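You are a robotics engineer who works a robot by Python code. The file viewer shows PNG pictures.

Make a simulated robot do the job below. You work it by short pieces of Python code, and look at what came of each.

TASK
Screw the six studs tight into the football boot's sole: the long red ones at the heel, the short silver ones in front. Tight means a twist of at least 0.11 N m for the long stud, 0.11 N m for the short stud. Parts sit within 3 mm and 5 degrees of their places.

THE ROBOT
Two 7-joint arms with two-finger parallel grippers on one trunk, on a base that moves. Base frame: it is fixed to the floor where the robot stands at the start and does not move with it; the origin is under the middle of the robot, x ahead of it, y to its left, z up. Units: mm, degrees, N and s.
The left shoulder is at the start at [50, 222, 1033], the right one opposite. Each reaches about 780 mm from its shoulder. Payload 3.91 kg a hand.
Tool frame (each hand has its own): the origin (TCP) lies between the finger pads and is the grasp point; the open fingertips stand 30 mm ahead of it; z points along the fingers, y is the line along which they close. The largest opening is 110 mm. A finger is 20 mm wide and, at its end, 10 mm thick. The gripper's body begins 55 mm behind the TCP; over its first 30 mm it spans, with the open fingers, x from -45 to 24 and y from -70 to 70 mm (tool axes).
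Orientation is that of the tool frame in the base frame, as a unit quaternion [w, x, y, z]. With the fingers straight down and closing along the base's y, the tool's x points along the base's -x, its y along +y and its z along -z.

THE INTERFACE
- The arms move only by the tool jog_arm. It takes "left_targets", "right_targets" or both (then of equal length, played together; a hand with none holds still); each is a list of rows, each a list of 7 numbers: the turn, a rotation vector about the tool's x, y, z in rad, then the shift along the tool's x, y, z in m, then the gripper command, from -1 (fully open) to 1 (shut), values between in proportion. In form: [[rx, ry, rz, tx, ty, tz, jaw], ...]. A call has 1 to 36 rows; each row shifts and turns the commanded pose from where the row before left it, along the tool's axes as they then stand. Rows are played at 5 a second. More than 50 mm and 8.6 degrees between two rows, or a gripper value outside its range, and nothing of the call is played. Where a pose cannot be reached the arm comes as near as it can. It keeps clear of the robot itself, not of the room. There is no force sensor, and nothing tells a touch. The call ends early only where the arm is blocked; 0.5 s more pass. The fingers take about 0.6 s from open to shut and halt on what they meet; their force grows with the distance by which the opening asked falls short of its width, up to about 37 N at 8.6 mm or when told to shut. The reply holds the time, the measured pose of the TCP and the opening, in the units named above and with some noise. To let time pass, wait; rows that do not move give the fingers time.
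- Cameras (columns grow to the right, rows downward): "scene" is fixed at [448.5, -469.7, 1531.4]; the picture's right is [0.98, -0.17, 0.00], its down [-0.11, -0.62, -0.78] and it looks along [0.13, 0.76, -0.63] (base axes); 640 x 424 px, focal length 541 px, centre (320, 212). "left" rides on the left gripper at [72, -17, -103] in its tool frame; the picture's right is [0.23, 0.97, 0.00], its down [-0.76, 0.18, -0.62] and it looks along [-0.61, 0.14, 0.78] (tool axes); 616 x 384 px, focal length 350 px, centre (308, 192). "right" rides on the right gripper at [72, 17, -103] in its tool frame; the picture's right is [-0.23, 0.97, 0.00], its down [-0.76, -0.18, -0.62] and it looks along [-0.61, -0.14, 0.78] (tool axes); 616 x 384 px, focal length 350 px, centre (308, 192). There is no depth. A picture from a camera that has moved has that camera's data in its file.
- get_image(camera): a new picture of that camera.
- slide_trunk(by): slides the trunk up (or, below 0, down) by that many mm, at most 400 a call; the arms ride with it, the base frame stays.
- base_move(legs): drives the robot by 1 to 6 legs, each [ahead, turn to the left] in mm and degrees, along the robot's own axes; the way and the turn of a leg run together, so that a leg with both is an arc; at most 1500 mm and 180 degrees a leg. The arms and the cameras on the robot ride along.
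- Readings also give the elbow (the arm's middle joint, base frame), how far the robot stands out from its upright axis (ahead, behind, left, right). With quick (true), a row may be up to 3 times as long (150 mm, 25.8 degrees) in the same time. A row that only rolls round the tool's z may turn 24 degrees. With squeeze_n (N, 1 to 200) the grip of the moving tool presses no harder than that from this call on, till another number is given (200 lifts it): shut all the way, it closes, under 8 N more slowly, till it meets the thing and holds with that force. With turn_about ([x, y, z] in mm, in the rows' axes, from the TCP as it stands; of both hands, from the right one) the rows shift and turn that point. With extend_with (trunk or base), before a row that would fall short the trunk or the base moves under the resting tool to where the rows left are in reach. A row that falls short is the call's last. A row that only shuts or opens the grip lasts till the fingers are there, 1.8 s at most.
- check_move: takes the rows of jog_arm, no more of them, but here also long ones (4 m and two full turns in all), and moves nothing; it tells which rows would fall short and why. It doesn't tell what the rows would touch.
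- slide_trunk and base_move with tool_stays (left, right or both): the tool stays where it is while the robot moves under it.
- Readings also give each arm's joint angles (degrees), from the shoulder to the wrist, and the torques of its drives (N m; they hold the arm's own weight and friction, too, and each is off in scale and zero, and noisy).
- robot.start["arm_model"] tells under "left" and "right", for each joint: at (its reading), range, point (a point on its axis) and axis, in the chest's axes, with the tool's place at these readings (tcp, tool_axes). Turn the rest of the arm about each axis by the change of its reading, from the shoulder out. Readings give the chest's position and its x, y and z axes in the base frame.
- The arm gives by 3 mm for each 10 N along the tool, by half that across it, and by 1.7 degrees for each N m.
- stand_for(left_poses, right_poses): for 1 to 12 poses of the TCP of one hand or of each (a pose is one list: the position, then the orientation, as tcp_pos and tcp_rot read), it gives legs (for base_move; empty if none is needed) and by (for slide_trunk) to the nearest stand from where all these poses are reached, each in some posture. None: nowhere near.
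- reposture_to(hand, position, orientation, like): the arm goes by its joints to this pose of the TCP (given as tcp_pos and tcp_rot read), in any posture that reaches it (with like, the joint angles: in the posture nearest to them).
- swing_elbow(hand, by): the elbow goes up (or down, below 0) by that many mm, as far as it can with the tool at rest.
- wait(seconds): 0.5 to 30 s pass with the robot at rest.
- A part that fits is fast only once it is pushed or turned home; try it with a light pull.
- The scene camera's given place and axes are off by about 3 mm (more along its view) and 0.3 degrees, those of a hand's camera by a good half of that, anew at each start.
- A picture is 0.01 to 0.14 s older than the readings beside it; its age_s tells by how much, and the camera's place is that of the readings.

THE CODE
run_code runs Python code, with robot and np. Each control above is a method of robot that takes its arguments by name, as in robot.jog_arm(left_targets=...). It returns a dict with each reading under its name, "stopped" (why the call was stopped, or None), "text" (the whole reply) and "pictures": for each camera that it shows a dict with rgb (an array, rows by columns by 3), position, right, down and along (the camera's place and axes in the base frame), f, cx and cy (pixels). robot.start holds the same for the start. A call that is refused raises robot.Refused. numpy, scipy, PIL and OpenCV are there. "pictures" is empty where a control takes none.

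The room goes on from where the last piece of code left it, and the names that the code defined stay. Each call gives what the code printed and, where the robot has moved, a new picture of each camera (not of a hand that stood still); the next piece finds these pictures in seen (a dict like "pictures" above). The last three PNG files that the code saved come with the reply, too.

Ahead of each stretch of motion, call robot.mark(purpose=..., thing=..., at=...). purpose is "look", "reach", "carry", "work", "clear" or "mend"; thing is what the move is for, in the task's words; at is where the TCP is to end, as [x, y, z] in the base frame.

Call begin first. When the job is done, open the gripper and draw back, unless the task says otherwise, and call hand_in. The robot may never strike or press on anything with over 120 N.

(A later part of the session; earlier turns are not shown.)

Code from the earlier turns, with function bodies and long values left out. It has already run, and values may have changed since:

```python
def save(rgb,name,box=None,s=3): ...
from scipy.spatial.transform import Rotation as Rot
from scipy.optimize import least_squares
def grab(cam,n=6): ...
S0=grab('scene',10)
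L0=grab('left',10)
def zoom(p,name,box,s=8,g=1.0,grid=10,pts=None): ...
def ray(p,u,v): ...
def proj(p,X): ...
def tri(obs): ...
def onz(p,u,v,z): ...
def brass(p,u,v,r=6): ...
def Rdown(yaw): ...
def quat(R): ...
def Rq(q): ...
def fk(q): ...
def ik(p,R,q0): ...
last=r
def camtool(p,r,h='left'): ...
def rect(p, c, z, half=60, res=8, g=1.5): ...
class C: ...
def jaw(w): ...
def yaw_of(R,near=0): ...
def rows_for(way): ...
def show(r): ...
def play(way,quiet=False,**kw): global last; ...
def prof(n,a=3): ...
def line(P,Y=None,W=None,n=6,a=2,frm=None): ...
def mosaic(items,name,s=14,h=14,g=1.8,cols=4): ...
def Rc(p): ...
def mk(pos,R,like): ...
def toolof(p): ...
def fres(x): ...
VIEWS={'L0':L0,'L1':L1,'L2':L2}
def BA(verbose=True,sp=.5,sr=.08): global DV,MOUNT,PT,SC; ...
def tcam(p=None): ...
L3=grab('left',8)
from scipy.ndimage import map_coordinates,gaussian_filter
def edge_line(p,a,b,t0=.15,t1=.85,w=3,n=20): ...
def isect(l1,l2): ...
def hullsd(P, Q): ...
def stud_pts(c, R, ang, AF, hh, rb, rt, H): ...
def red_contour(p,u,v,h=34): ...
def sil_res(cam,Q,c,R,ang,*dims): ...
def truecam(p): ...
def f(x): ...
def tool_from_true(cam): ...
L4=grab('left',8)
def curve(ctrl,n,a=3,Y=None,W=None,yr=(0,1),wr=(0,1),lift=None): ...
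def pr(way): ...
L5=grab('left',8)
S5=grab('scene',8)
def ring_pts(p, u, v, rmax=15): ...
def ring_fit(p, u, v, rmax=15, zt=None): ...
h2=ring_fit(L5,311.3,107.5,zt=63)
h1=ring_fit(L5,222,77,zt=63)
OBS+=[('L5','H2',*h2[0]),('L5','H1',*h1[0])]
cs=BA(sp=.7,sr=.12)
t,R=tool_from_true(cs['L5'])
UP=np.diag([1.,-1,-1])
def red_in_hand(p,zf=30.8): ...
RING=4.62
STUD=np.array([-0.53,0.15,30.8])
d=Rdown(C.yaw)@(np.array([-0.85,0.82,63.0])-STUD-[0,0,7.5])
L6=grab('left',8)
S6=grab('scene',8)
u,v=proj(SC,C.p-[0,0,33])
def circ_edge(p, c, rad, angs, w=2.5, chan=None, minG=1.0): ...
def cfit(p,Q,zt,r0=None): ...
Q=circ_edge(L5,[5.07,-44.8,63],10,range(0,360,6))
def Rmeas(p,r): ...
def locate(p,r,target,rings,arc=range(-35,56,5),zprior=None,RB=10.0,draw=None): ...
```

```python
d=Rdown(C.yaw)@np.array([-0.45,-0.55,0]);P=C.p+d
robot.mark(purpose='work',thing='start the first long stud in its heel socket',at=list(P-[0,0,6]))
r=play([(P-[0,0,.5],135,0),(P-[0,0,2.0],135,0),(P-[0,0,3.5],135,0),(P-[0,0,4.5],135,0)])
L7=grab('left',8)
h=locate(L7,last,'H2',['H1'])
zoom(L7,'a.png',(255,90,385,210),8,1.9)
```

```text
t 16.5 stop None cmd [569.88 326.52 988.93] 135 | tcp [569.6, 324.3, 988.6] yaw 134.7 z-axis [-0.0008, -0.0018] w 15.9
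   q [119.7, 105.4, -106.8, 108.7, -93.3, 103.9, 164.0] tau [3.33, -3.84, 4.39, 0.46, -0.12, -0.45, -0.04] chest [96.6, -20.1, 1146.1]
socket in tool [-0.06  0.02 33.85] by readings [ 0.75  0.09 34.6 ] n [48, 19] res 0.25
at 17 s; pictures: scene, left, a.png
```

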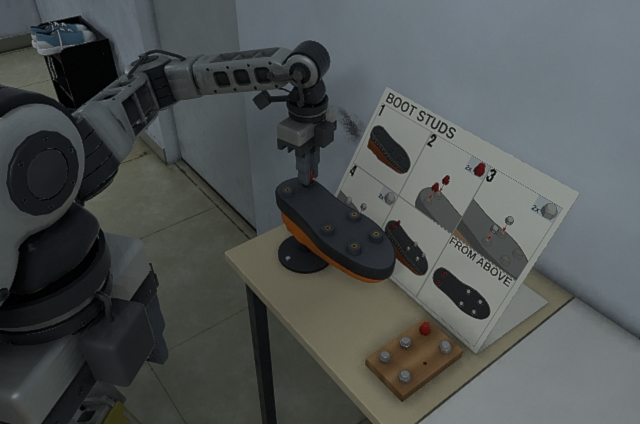

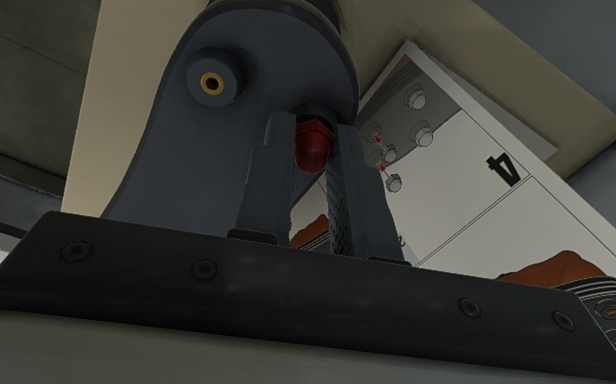

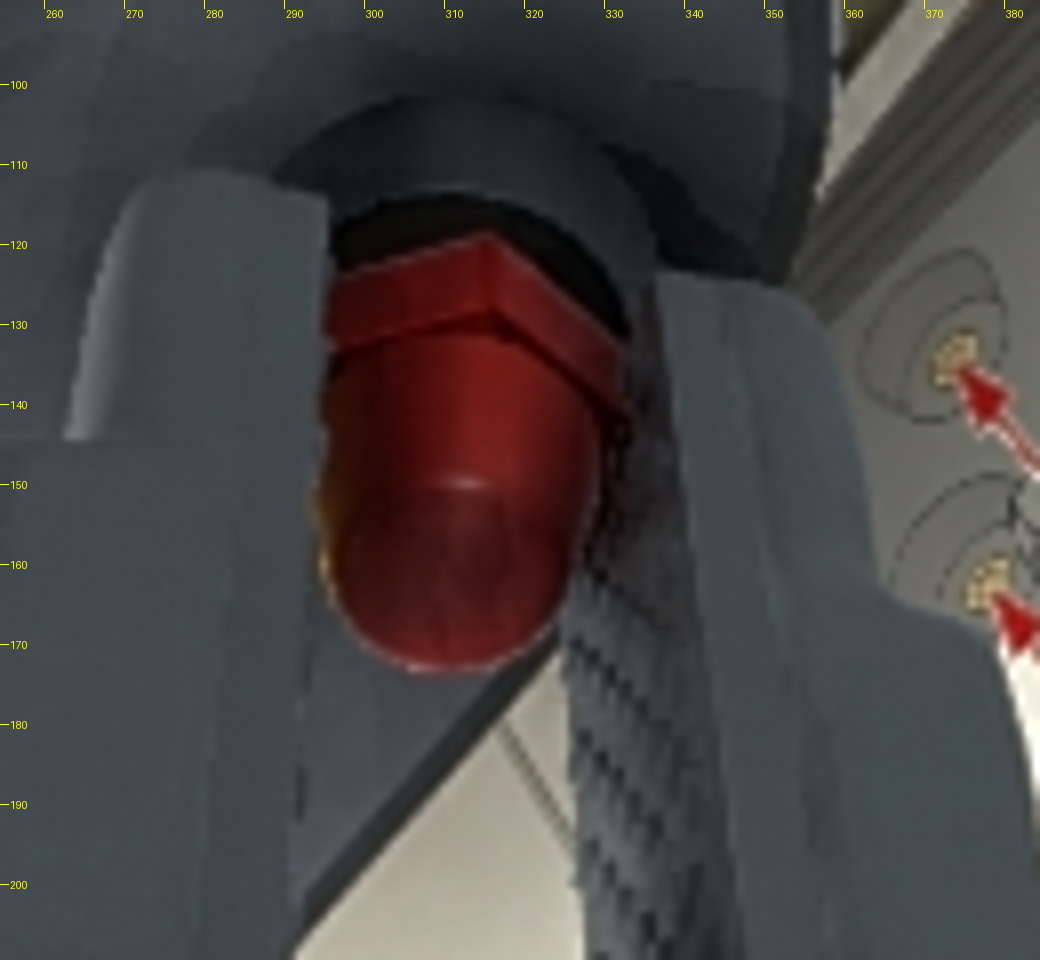

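```python
P=C.p.copy()
r=play([(P-[0,0,.8],135,0),(P-[0,0,1.5],135,0)])
L8=grab('left',8)
h=locate(L8,last,'H2',['H1'])
zoom(L8,'a.png',(255,90,385,210),8,1.9)
```

```text
t 17.1 stop None cmd [569.88 326.52 987.43] 135 | tcp [569.6, 324.3, 988.6] yaw 134.7 z-axis [-0.0008, -0.0018] w 15.9
   q [119.7, 105.4, -106.7, 108.7, -93.3, 103.9, 164.0] tau [3.44, -3.48, 4.39, 0.66, -0.02, -0.31, -0.01] chest [96.6, -20.2, 1146.1]
socket in tool [-0.06  0.02 33.87] by readings [ 0.78  0.11 34.63] n [48, 19] res 0.26
at 17 s; pictures: scene, a.png
```

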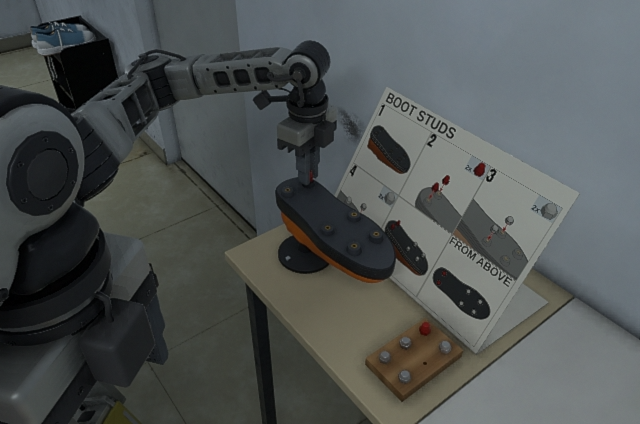

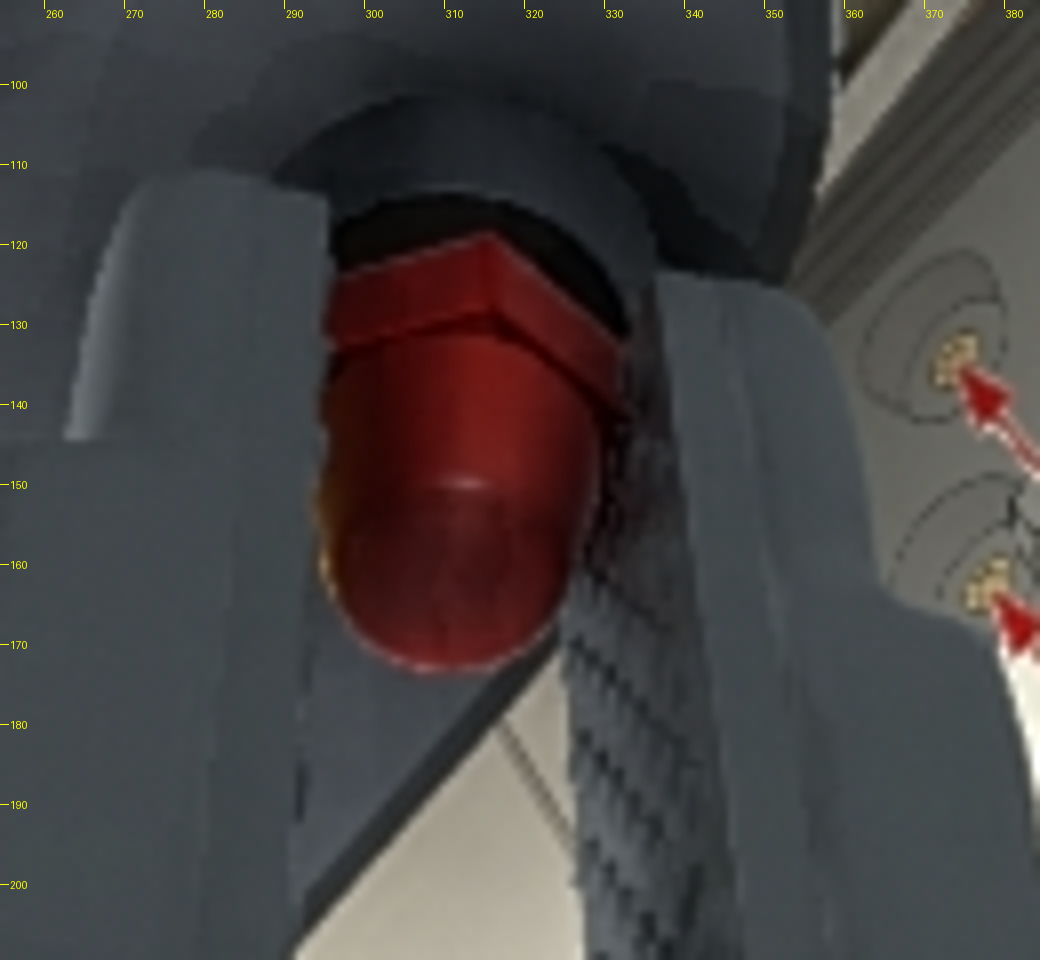

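```python
def turn(dy,dz=0.,W=None,step=22.,dxy=(0,0),frm=None):
    p0,y0,w0=frm if frm else (C.p,C.yaw,C.w)
    n=2
    while np.max(np.diff(np.r_[0,prof(n,1)]))*abs(dy)>step: n+=1
    W=w0 if W is None else W
    return [(p0+np.array([dxy[0],dxy[1],dz])*s,y0+dy*s,W) for s in prof(n,1)]
robot.mark(purpose='work',thing='screw in the first long stud',at=list(C.p-[0,0,3]))
r=play(turn(-180,-0.5),quick=True)
L9=grab('left',8)
h=locate(L9,last,'H2',['H1'],draw='b.png')
zoom(L9,'a.png',(255,90,385,210),8,1.9)
```

```text
t 19.5 stop None cmd [569.88 326.52 986.93] -45.0 | tcp [569.6, 324.2, 988.1] yaw -44.8 z-axis [0.0037, -0.0015] w 15.9
   q [113.2, 105.1, -101.2, 108.9, -92.0, 102.3, -15.5] tau [2.66, -2.6, 3.97, -0.55, -0.24, -0.13, -0.05] chest [95.7, -21.2, 1143.1]
socket in tool [ 0.08 -0.18 32.91] by readings [-1.73  0.1  33.5 ] n [48, 19] res 0.45
at 19 s; pictures: scene, left, b.png, a.png
```

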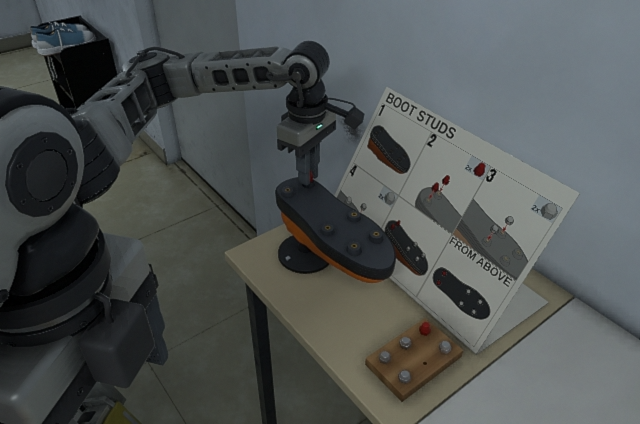

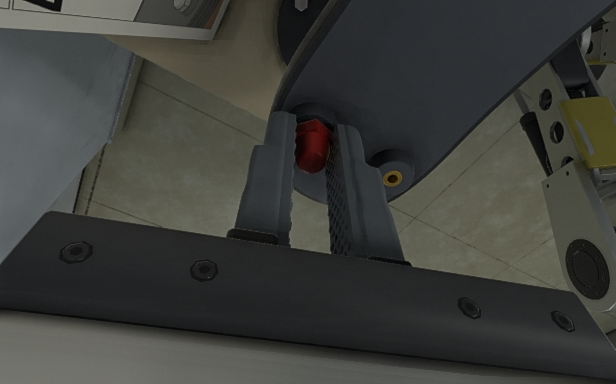

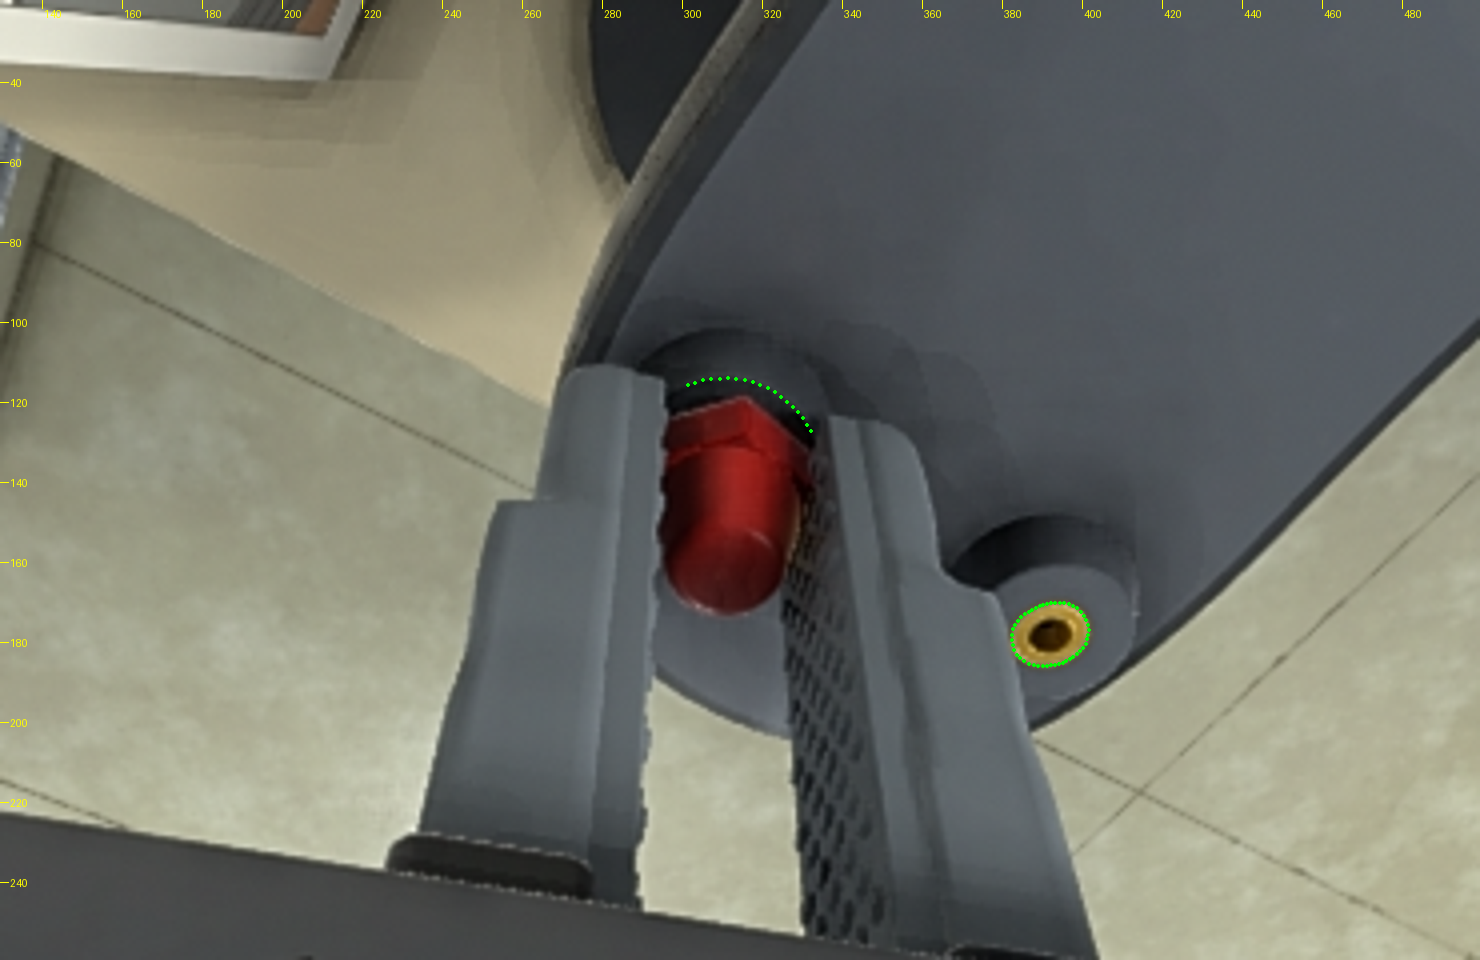

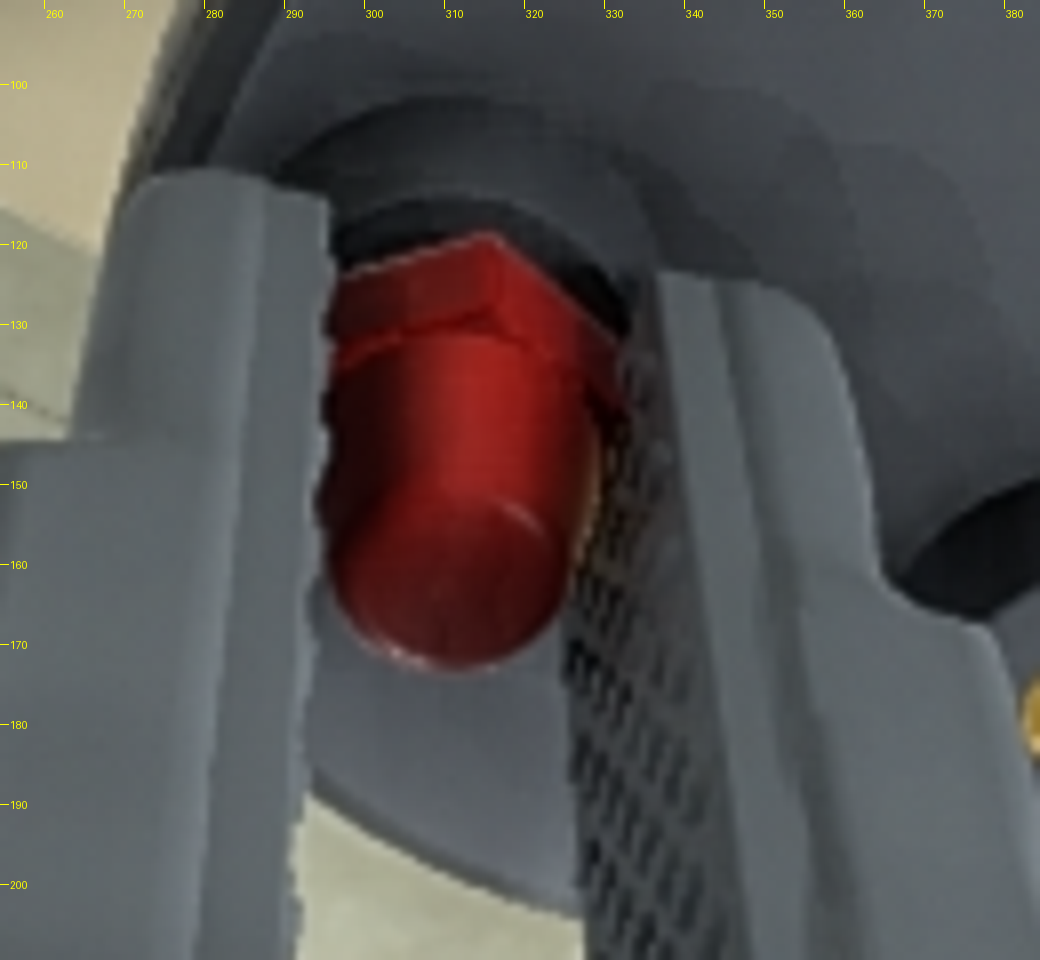

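```python
def gap(p,verbose=True,z0=33):
    cam=tcam(p)
    l1=edge_line(p,(297,124),(315,118.7),.15,.9,2.2,10);l2=edge_line(p,(316,118.7),(332,131),.1,.8,2.2,10)
    ap=isect(l1,l2);A=onz(cam,*ap,30.8);c=A-[17/np.sqrt(3),0,0]
    Q=circ_edge(p,[c[0],c[1],z0],10,list(range(-25,41,3)),w=2.0,minG=.5)
    def f(z): return np.linalg.norm(np.array([onz(cam,a,b,z[0])[:2] for a,b in Q])-c[:2],axis=1)-10
    s=least_squares(f,[z0],loss='soft_l1',f_scale=.05)
    if verbose: print('apex',ap,'centre',c[:2],'gap %.2f'%(s.x[0]-30.8),'n',len(Q),'res %.2f'%np.std(s.fun))
    return s.x[0]-30.8
gap(L6,z0=38);gap(L7,z0=34);gap(L8,z0=34);gap(L9)
r=play(turn(-150,-0.6),quick=True)
L10=grab('left',8)
h=locate(L10,last,'H2',['H1'],draw='b.png');gap(L10)
zoom(L10,'a.png',(255,90,385,210),8,1.9)
```

```text
apex [315.83 118.48] centre [-0.37  0.05] gap 5.93 n 22 res 0.21
apex [315.97 118.23] centre [-0.24  0.08] gap 3.34 n 22 res 0.05
apex [315.92 118.24] centre [-0.25  0.06] gap 3.40 n 22 res 0.05
apex [315.93 118.15] centre [-0.21  0.05] gap 2.86 n 22 res 0.05
t 21.7 stop None cmd [569.88 326.52 986.33] -195.0 | tcp [569.3, 324.9, 988.1] yaw -194.8 z-axis [0.0, 0.0] w 15.9
   q [116.8, 105.3, -104.7, 108.7, -92.8, 102.8, -165.6] tau [3.28, -4.14, 3.84, 0.17, 0.11, -0.62, -0.09] chest [96.3, -21.4, 1146.8]
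socket in tool [ 0.    0.12 33.09] by readings [ 0.64 -0.45 33.67] n [48, 19] res 0.27
apex [316.08 118.02] centre [-0.14  0.1 ] gap 2.47 n 22 res 0.05
at 22 s; pictures: scene, left, b.png, a.png
```

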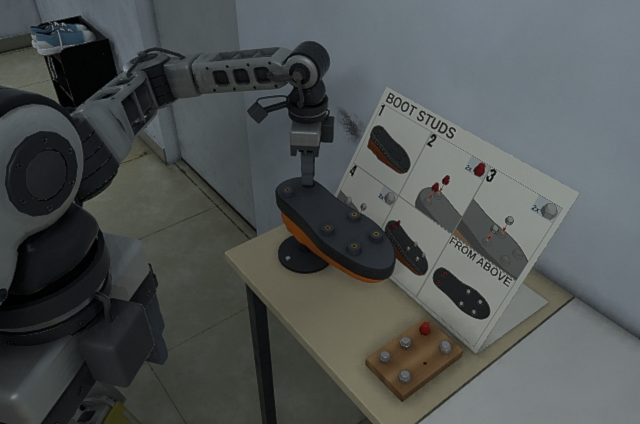

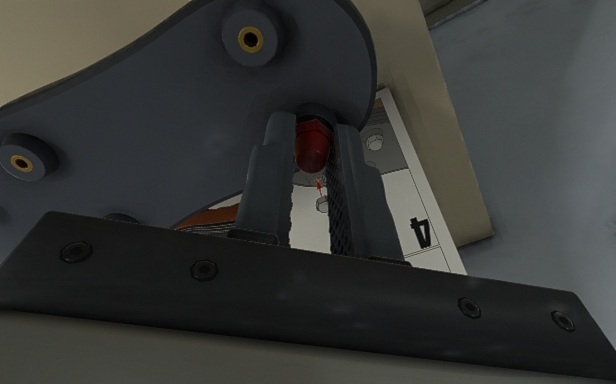

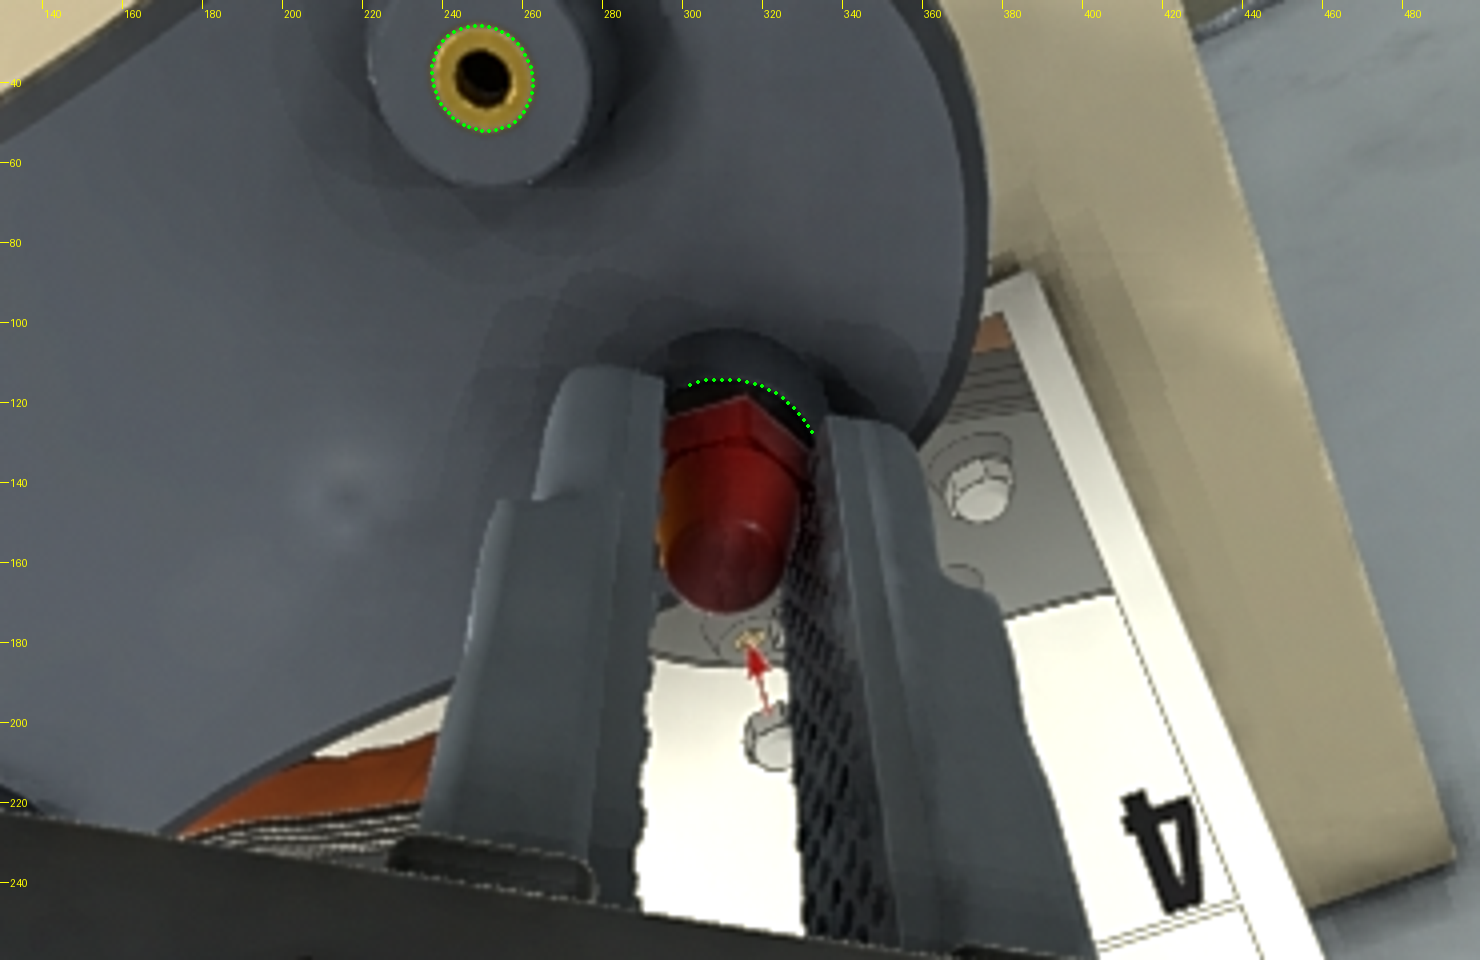

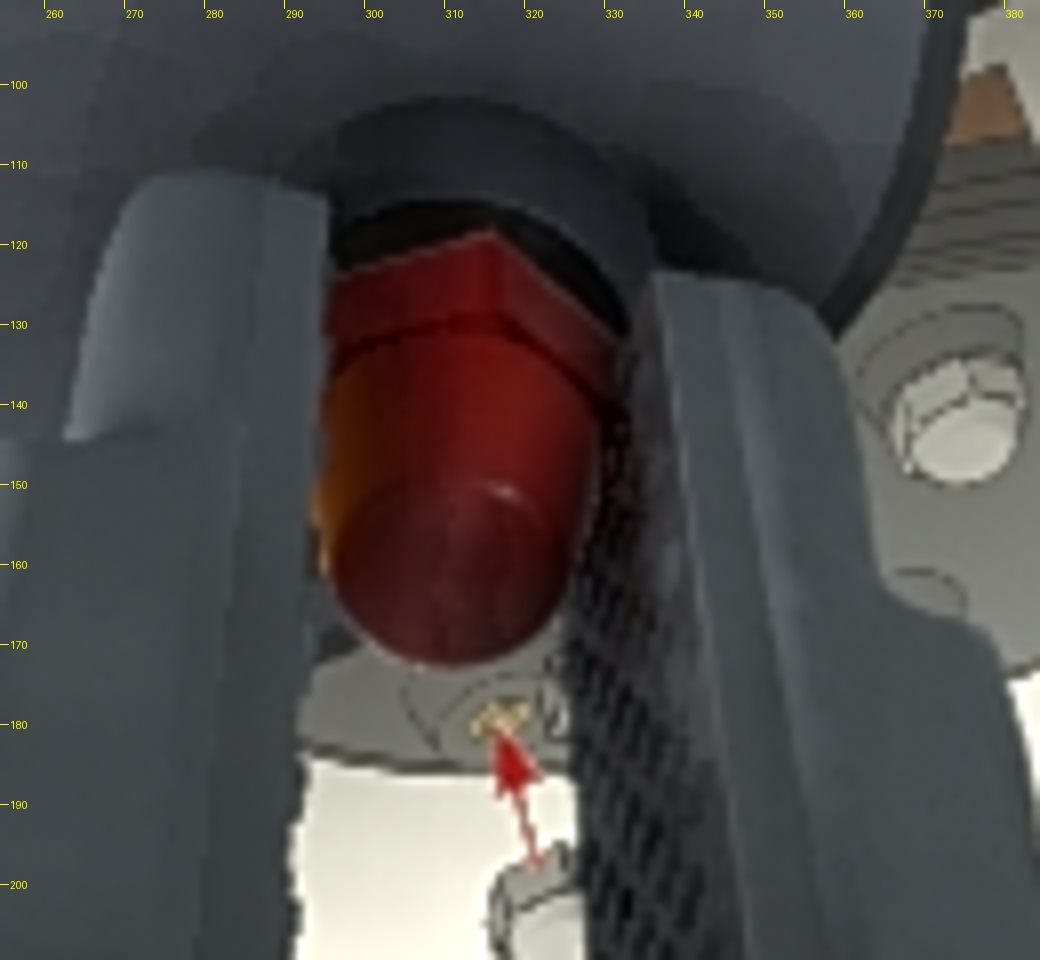

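```python
def regrip(back=300,dz=0.,dxy=(0,0),W=27.):
    P=C.p+[dxy[0],dxy[1],dz];way=[]
    if abs(dz)+abs(dxy[0])+abs(dxy[1])>0: way.append((P,C.yaw,0))
    way.append((P,C.yaw,W))
    way+=turn(back,0,W,step=24,frm=(P,C.yaw,W))
    way+=[(P,C.yaw+back,W-3.5),(P,C.yaw+back,0)]
    return way
def stroke(fwd=300,back=300,dz=0.,dxy=(0,0),pitch=1.0):
    way=regrip(back,dz,dxy);way+=turn(-fwd,-fwd/360*pitch,0,step=24,frm=way[-1]);return way
way=stroke(300,300,dz=1.9);print(len(way))
r=play(way,quick=True)
L11=grab('left',8)
h=locate(L11,last,'H2',['H1','M1']);gap(L11,z0=32.4)
zoom(L11,'a.png',(255,90,385,210),8,1.9)
```

```text
32
t 28.9 stop None cmd [569.88 326.52 987.39] -195.0 | tcp [568.7, 324.0, 986.8] yaw -195.2 z-axis [0.0015, -0.0042] w 15.9
   q [113.3, 105.1, -101.7, 108.7, -91.9, 102.0, -165.8] tau [3.43, -3.04, 4.97, -0.59, -0.47, 0.11, -0.05] chest [96.7, -21.5, 1143.8]
socket in tool [ 0.46  0.07 32.51] by readings [ 0.85  0.47 32.85] n [48, 48, 19] res 2.00
apex [316.42 117.9 ] centre [-0.05  0.22] gap 1.89 n 22 res 0.07
at 29 s; pictures: scene, a.png
```

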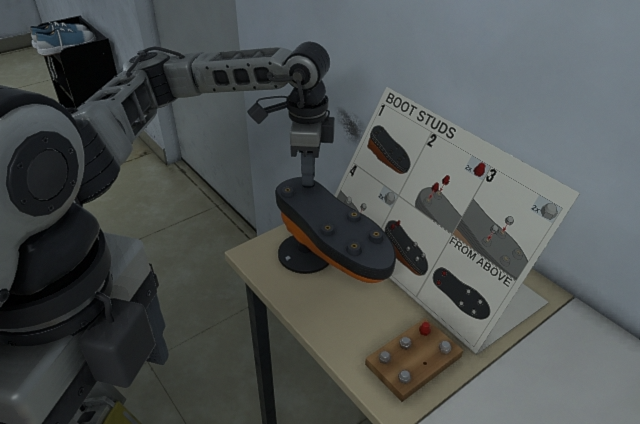

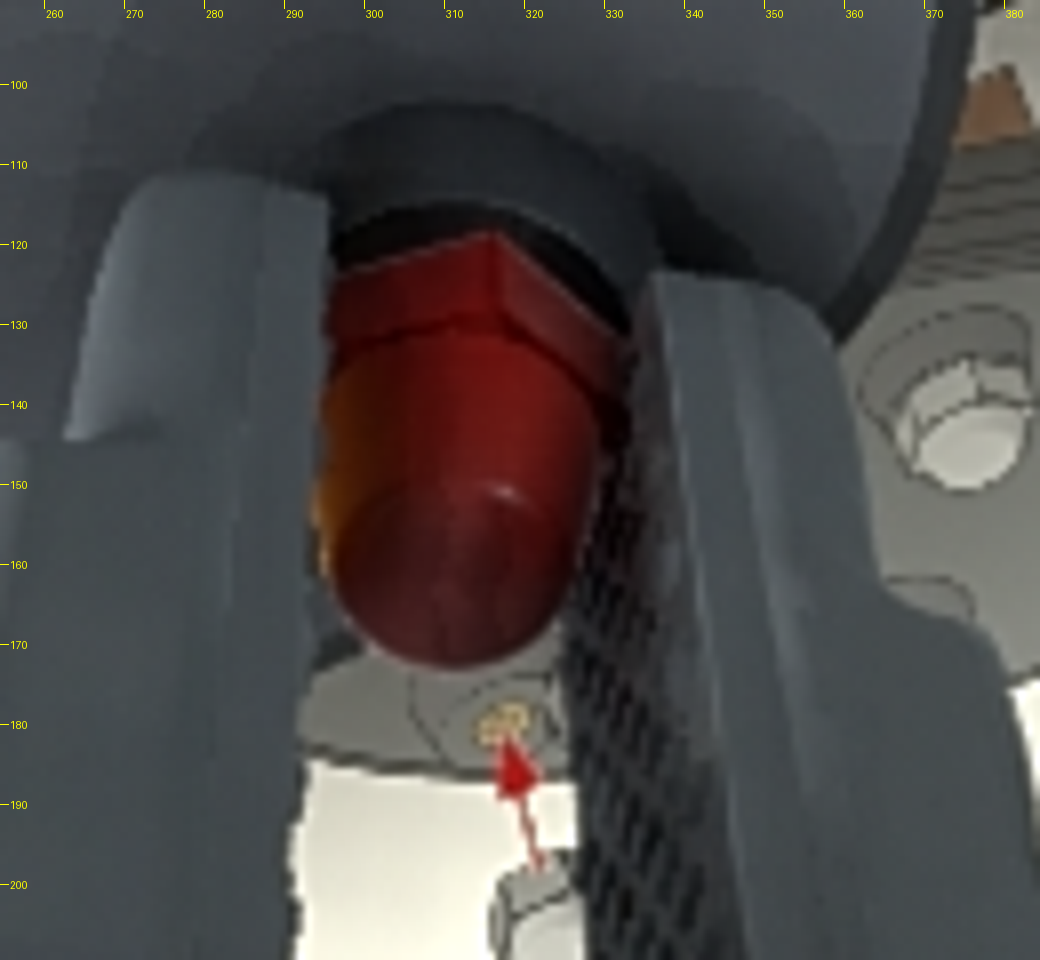

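```python
r=play(stroke(300,300,dz=0.2,pitch=.8),quick=True)
L12=grab('left',8)
h=locate(L12,last,'H2',['H1']);gap(L12,z0=31.9)
zoom(L12,'a.png',(255,90,385,210),8,1.9)
```

```text
t 36.2 stop None cmd [569.88 326.52 986.93] -195.0 | tcp [569.2, 323.7, 985.4] yaw -195.3 z-axis [0.0017, -0.0022] w 15.9
   q [113.7, 105.1, -101.9, 108.8, -92.2, 102.2, -165.9] tau [3.04, -2.32, 4.54, -0.47, -0.39, 0.0, -0.08] chest [96.5, -19.9, 1142.0]
socket in tool [ 0.53  0.15 31.01] by readings [ 0.9   0.87 31.6 ] n [48, 19] res 0.35
apex [316.45 117.89] centre [-0.05  0.24] gap 1.26 n 22 res 0.05
at 36 s; pictures: scene, a.png
```

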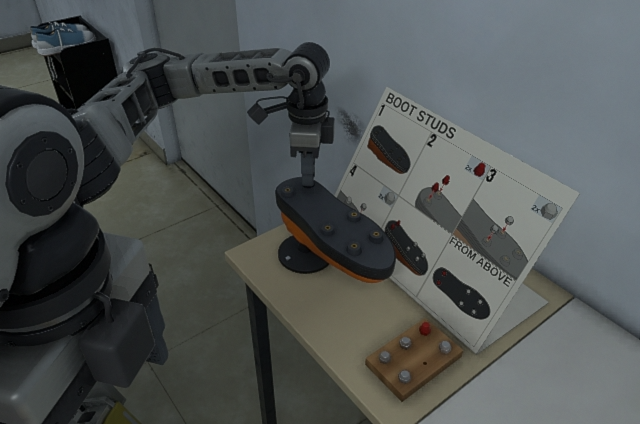

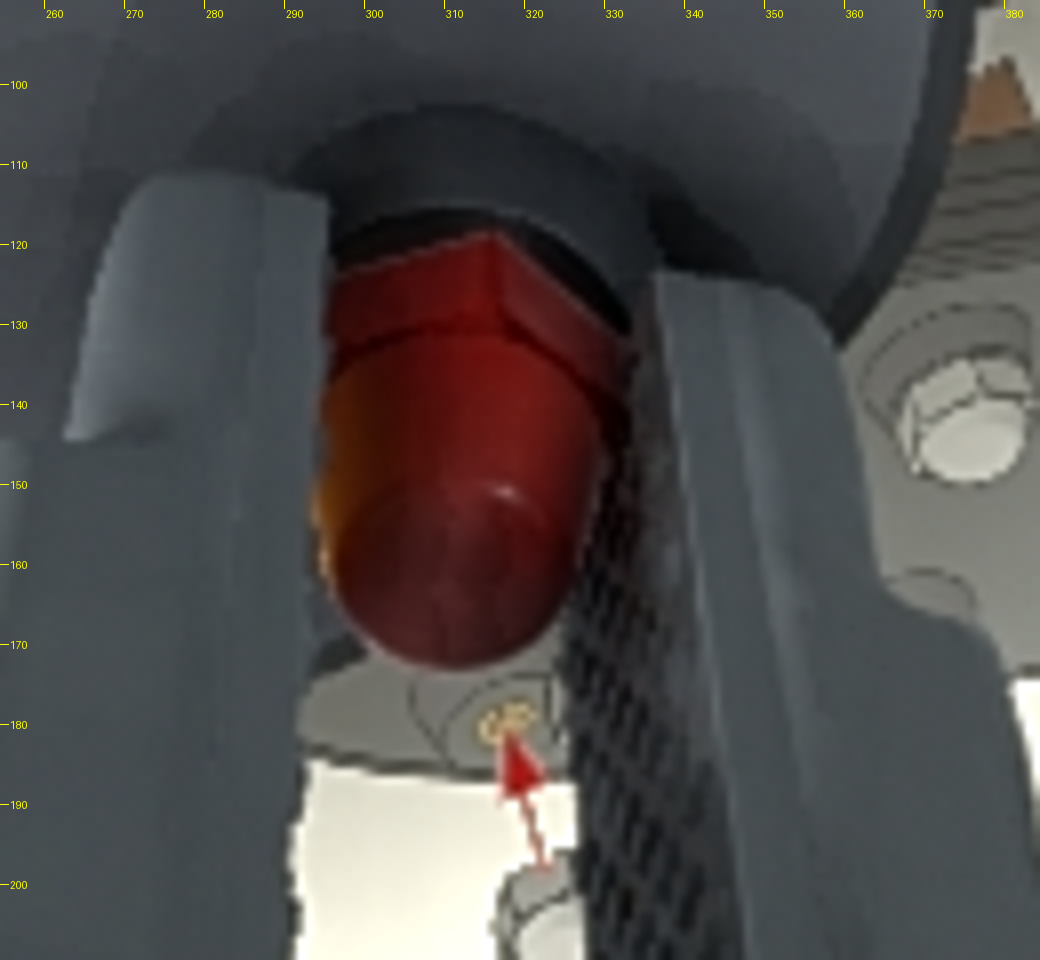

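```python
r=play(stroke(150,300,dz=0.4,pitch=.8),quick=True)
L13=grab('left',8);g=gap(L13,z0=31.6)
def loose(r): return r['left_joint torques'][6]>-0.15 and r['left_grip_width']<16.1
for i in range(3):
    if not loose(r): break
    r=play(turn(-50,-50/360*.8,step=24),quick=True)
    L13=grab('left',6);g=gap(L13,z0=31.4)
zoom(L13,'a.png',(255,90,385,210),8,1.9)
```

```text
t 41.9 stop None cmd [569.88 326.52 986.99] -45.0 | tcp [568.9, 323.7, 985.1] yaw -45.1 z-axis [-0.0011, 0.0026] w 15.9
   q [114.9, 105.2, -103.4, 108.9, -92.6, 102.3, -15.7] tau [3.61, -3.03, 4.35, 0.66, -0.02, -0.27, -0.09] chest [96.1, -21.4, 1144.1]
apex [315.65 118.32] centre [-0.32 -0.04] gap 0.67 n 21 res 0.06
t 43.1 stop None cmd [569.88 326.52 986.88] -95.0 | tcp [568.9, 323.7, 985.0] yaw -94.9 z-axis [0.0015, 0.0014] w 15.9
   q [112.1, 104.8, -100.8, 108.8, -91.9, 102.0, -65.4] tau [4.23, -3.94, 5.5, -0.27, -0.21, -0.48, -0.08] chest [96.7, -21.3, 1142.9]
apex [316.08 118.75] centre [-0.46  0.18] gap 0.81 n 21 res 0.27
t 44.2 stop None cmd [569.88 326.52 986.77] -145.0 | tcp [568.8, 323.7, 984.9] yaw -144.8 z-axis [0.0019, 0.0006] w 15.9
   q [116.0, 105.3, -104.3, 109.0, -92.9, 102.5, -115.5] tau [3.75, -3.95, 5.06, 0.19, 0.08, -0.17, -0.07] chest [96.6, -21.7, 1144.9]
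apex [316.08 118.67] centre [-0.43  0.17] gap 0.72 n 21 res 0.20
t 45.4 stop None cmd [569.88 326.52 986.66] -195.0 | tcp [568.9, 323.8, 984.9] yaw -194.8 z-axis [-0.002, 0.0003] w 15.9
   q [113.0, 104.9, -101.5, 108.7, -92.0, 102.2, -165.5] tau [4.16, -3.92, 5.46, 0.08, -0.23, -0.62, -0.1] chest [96.3, -21.3, 1142.9]
apex [316.03 118.44] centre [-0.33  0.12] gap 0.60 n 22 res 0.05
at 45 s; pictures: scene, a.png
```

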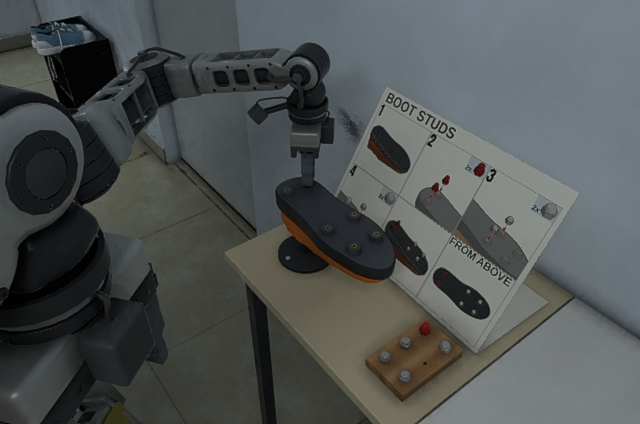

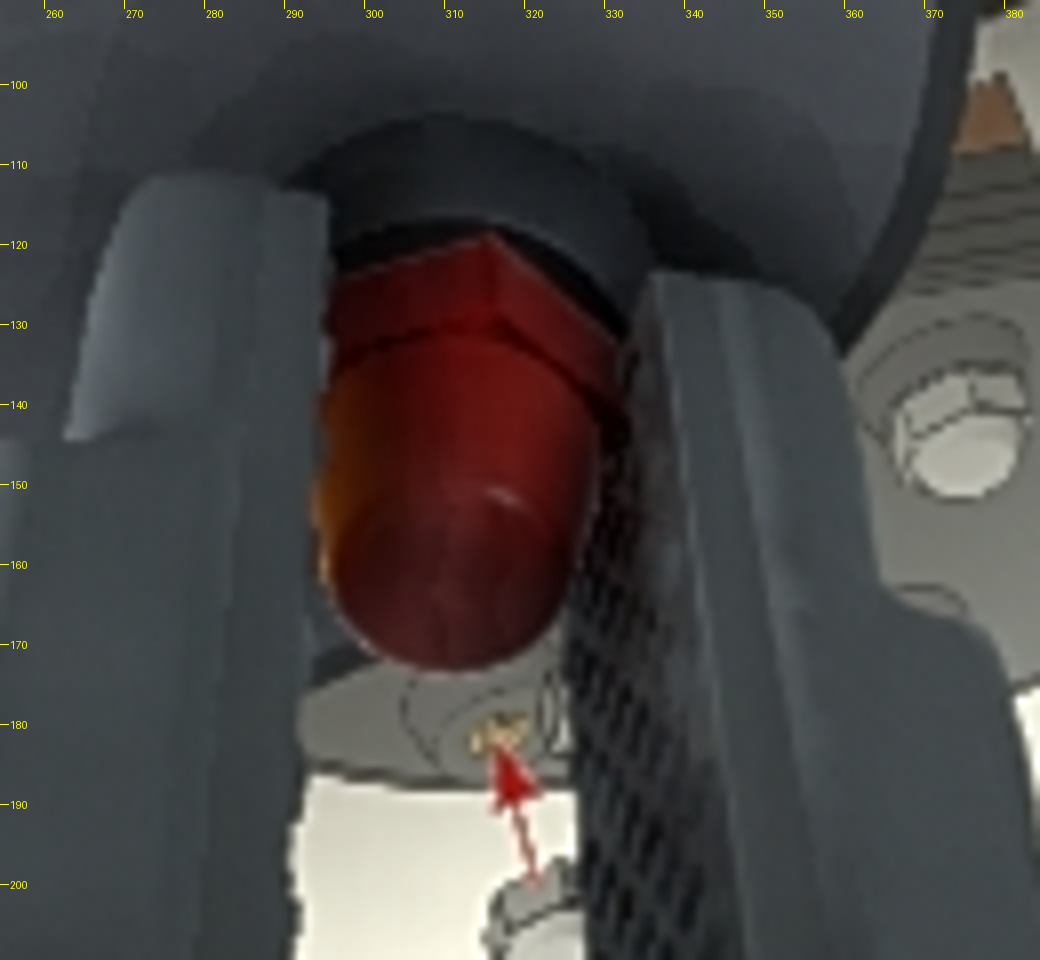

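```python
r=play(stroke(70,300,dz=1.0,pitch=.8),quick=True)
L14=grab('left',6);g=gap(L14,z0=31.3)
for i in range(7):
    if not loose(r): break
    r=play(turn(-30,-30/360*.8,step=24),quick=True)
    L14=grab('left',6);g=gap(L14,z0=31.2)
zoom(L14,'a.png',(255,90,385,210),8,1.9)
```

```text
t 50.5 stop None cmd [569.88 326.52 987.5 ] 35.0 | tcp [568.9, 323.9, 988.2] yaw 34.8 z-axis [-0.0038, -0.0012] w 15.9
   q [112.8, 104.7, -100.9, 108.6, -91.7, 102.5, 64.2] tau [3.62, -3.88, 4.71, -0.07, -0.2, -0.7, -0.04] chest [96.3, -20.6, 1140.2]
apex [316.44 115.98] centre [0.8  0.02] gap 0.40 n 21 res 0.29
t 51.3 stop None cmd [569.88 326.52 987.44] 5.0 | tcp [568.9, 324.0, 988.2] yaw 5.0 z-axis [-0.002, -0.0001] w 15.9
   q [116.4, 105.1, -104.4, 108.7, -92.7, 102.9, 34.4] tau [3.57, -4.43, 4.64, 0.17, -0.07, -0.71, -0.09] chest [96.9, -22.4, 1144.5]
apex [316.3  116.02] centre [ 0.76 -0.03] gap 0.44 n 21 res 0.28
t 52.2 stop None cmd [569.88 326.52 987.37] -25.0 | tcp [568.8, 324.1, 988.1] yaw -25.0 z-axis [0.0, -0.0] w 15.9
   q [116.5, 105.3, -104.1, 108.9, -92.8, 103.0, 4.4] tau [4.11, -4.75, 5.35, 0.01, -0.12, -0.57, -0.02] chest [96.6, -21.6, 1143.3]
apex [316.26 116.03] centre [ 0.76 -0.04] gap 0.38 n 22 res 0.16
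t 53.1 stop None cmd [569.88 326.52 987.3 ] -55.0 | tcp [569.0, 324.1, 988.0] yaw -55.0 z-axis [-0.0062, 0.001] w 15.9
   q [115.9, 105.0, -103.5, 108.7, -92.4, 103.3, -25.8] tau [4.3, -4.56, 5.04, 0.2, -0.23, -0.77, -0.1] chest [95.5, -21.3, 1142.5]
apex [315.98 115.82] centre [ 0.83 -0.18] gap 0.01 n 21 res 0.21
t 53.8 stop None cmd [569.88 326.52 987.24] -85.0 | tcp [569.1, 324.1, 988.0] yaw -84.9 z-axis [-0.0028, -0.0001] w 15.9
   q [112.9, 104.8, -101.3, 108.6, -92.0, 102.4, -55.6] tau [3.76, -4.07, 4.68, -0.22, -0.16, -0.7, -0.14] chest [95.3, -21.4, 1142.7]
apex [316.03 115.98] centre [ 0.76 -0.15] gap 0.10 n 22 res 0.05
t 54.6 stop None cmd [569.88 326.52 987.17] -115.0 | tcp [569.2, 324.4, 987.8] yaw -114.1 z-axis [-0.0022, 0.0034] w 16.6
   q [112.7, 104.7, -100.9, 108.6, -91.9, 102.6, -84.7] tau [3.95, -3.49, 4.81, 0.74, -0.13, -0.76, -0.52] chest [96.3, -21.3, 1141.0]
apex [315.18 116.33] centre [ 0.52 -0.45] gap 0.87 n 18 res 0.38
at 55 s; pictures: scene, left, a.png
```

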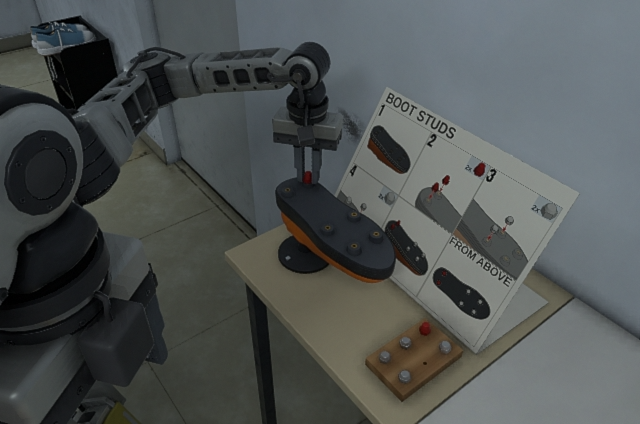

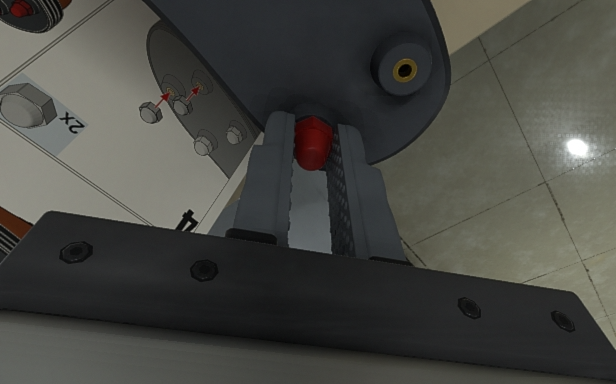

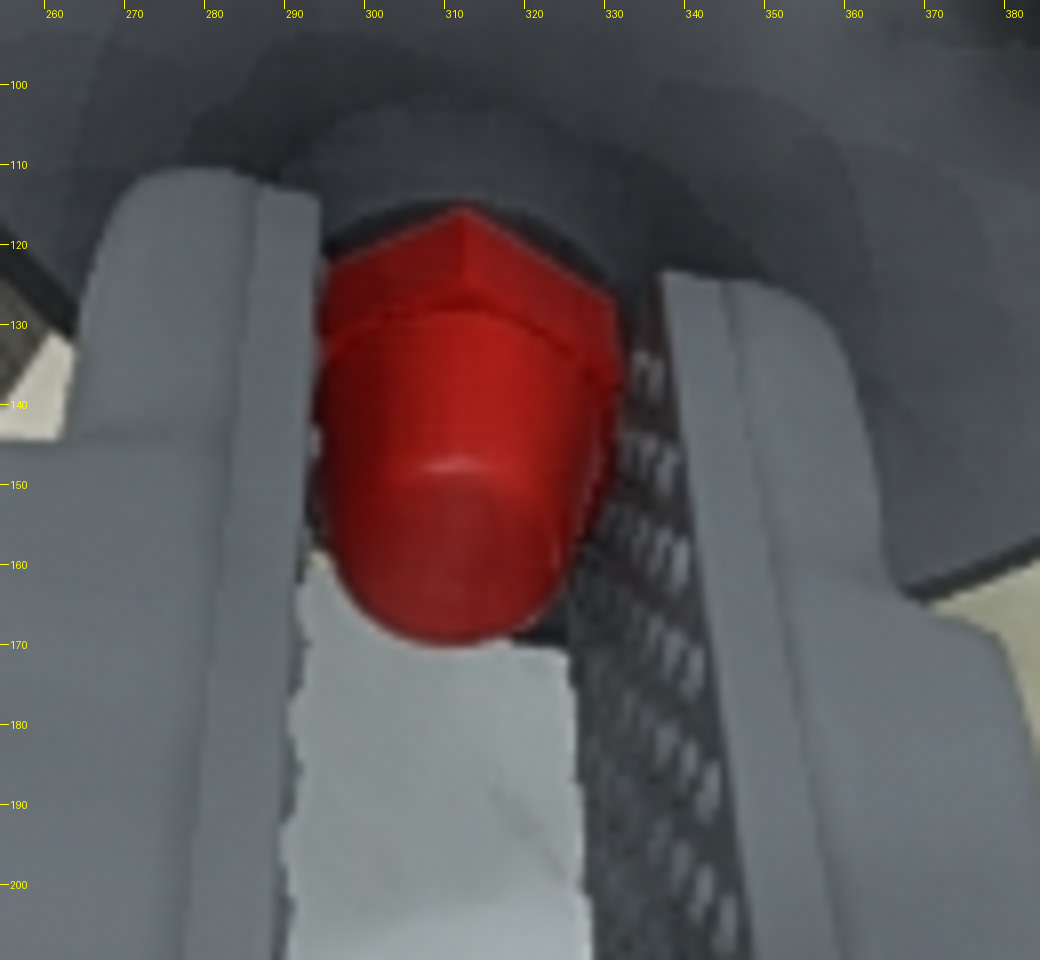

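```python
r_tight1=last
cam=tcam()
print('body corners',[onz(cam,u,v,-55) for u,v in[(49,211),(571,290)]])
# refine the joint fit with the heel views
VIEWS['L10']=L10
o1=ring_fit(L10,250,39,18,33)[0];o2=ring_fit(L10,21,164,18,33)[0]
OBS+=[('L10','H1',*o1),('L10','M1',*o2),('L10','H2',*proj(cam,[-0.1,0.1,33.2]))]
cs=BA(sp=.7,sr=.12)
toe=np.array([onz(cs['L1'],*v,944.5) for v in [(510,3),(503,20),(501,40),(504,53),(515,59),(535,61),(560,56)]]);print(toe)
toe2=np.array([onz(cs['L0'],*v,944.5) for v in [(240,184),(222,193),(212,203),(209,215),(211,227),(217,235)]]);print(toe2)
# overlay of a body model on scene pictures
def boxpts(x0,x1,y0,y1,z0,z1):
    E=[];t=np.linspace(0,1,12)
    for a in (x0,x1):
        for b in (y0,y1): E+= [(a,b,z0+(z1-z0)*s) for s in t]
        for c in (z0,z1): E+= [(a,y0+(y1-y0)*s,c) for s in t]
    for b in (y0,y1):
        for c in (z0,z1): E+= [(x0+(x1-x0)*s,b,c) for s in t]
    return np.array(E)
B=np.r_[boxpts(-24,24,-52,52,-55,-105),boxpts(-45,-24,-22,22,-75,-115)]
for nm,S,L,box in(('a.png',S5,L5,(260,70,350,180)),('b.png',S0,L0,(215,90,305,230))):
    t,R=toolof(L);zoom(S,nm,box,9,2.0,pts=proj(SC,B@R.T+t))
```

```text
body corners [array([ 22.11, -54.82, -55.  ]), array([ 23.01,  54.19, -55.  ])]
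mount [ 2.38 -1.22  0.13 -0.02 -0.17  0.04  9.69  0.92 30.02] +- [0.37 0.29 0.5  0.11 0.1  0.07 0.08 0.13 0.3 ]
scene [ 0.79 -3.96  3.21  0.07  0.08 -0.16]
dv [[-0.21  0.25 -0.04  0.02  0.    0.03]
 [-0.02 -0.41 -0.2  -0.08  0.    0.  ]
 [-0.55  0.64  0.32  0.03  0.04 -0.02]
 [ 0.17 -0.12 -0.46 -0.03 -0.01 -0.02]
 [ 0.75  0.4   0.08  0.01 -0.03 -0.  ]
 [-0.16 -0.64  0.2  -0.05  0.    0.05]]
rms px 0.215786952016402
A [769.73  13.3  815.82] [0.55 0.56 0.87]
B [731.56  88.13 815.8 ] [0.74 0.78 0.87]
C [650.55 -48.22 815.77] [0.49 0.48 0.86]
D [612.05  26.06 815.82] [0.53 0.59 0.87]
Cb [650.95 -48.43 798.67] [0.51 0.48 0.97]
Rfar [720.17  59.87 833.97] [0.59 0.6  0.9 ]
Smid [681.16  39.54 828.4 ] [0.43 0.54 0.79]
Sfar [740.48  21.36 828.44] [0.5  0.55 0.8 ]
Rmid [700.86   0.36 834.03] [0.45 0.56 0.89]
Snr [660.56 -20.5  828.5 ] [0.46 0.49 0.8 ]
Snl [640.61  18.47 828.41] [0.45 0.53 0.8 ]
H1 [527.95 304.46 953.38] [0.47 0.45 0.71]
H2 [568.73 325.8  953.39] [0.53 0.46 0.71]
M1 [579.65 189.8  953.37] [0.5  0.48 0.7 ]
M2 [630.32 216.12 953.39] [0.65 0.56 0.71]
F1 [613.06 139.22 953.39] [0.6  0.51 0.7 ]
F2 [654.92 161.29 953.38] [0.56 0.63 0.72]
big [(('S', 'D'), array([-0.3, -0.9])), (('L1', 'Smid'), array([-0.2,  0.8]))]
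[[617.09  99.93 944.5 ]
 [630.51  95.64 944.5 ]
 [648.52  96.08 944.5 ]
 [661.77 100.47 944.5 ]
 [670.06 111.81 944.5 ]
 [676.21 131.38 944.5 ]
 [676.17 154.35 944.5 ]]
[[590.55 123.87 944.5 ]
 [604.22 109.48 944.5 ]
 [618.01 101.59 944.5 ]
 [633.5   99.78 944.5 ]
 [648.8  102.52 944.5 ]
 [658.46 108.89 944.5 ]]
at 55 s; pictures: a.png, b.png
```

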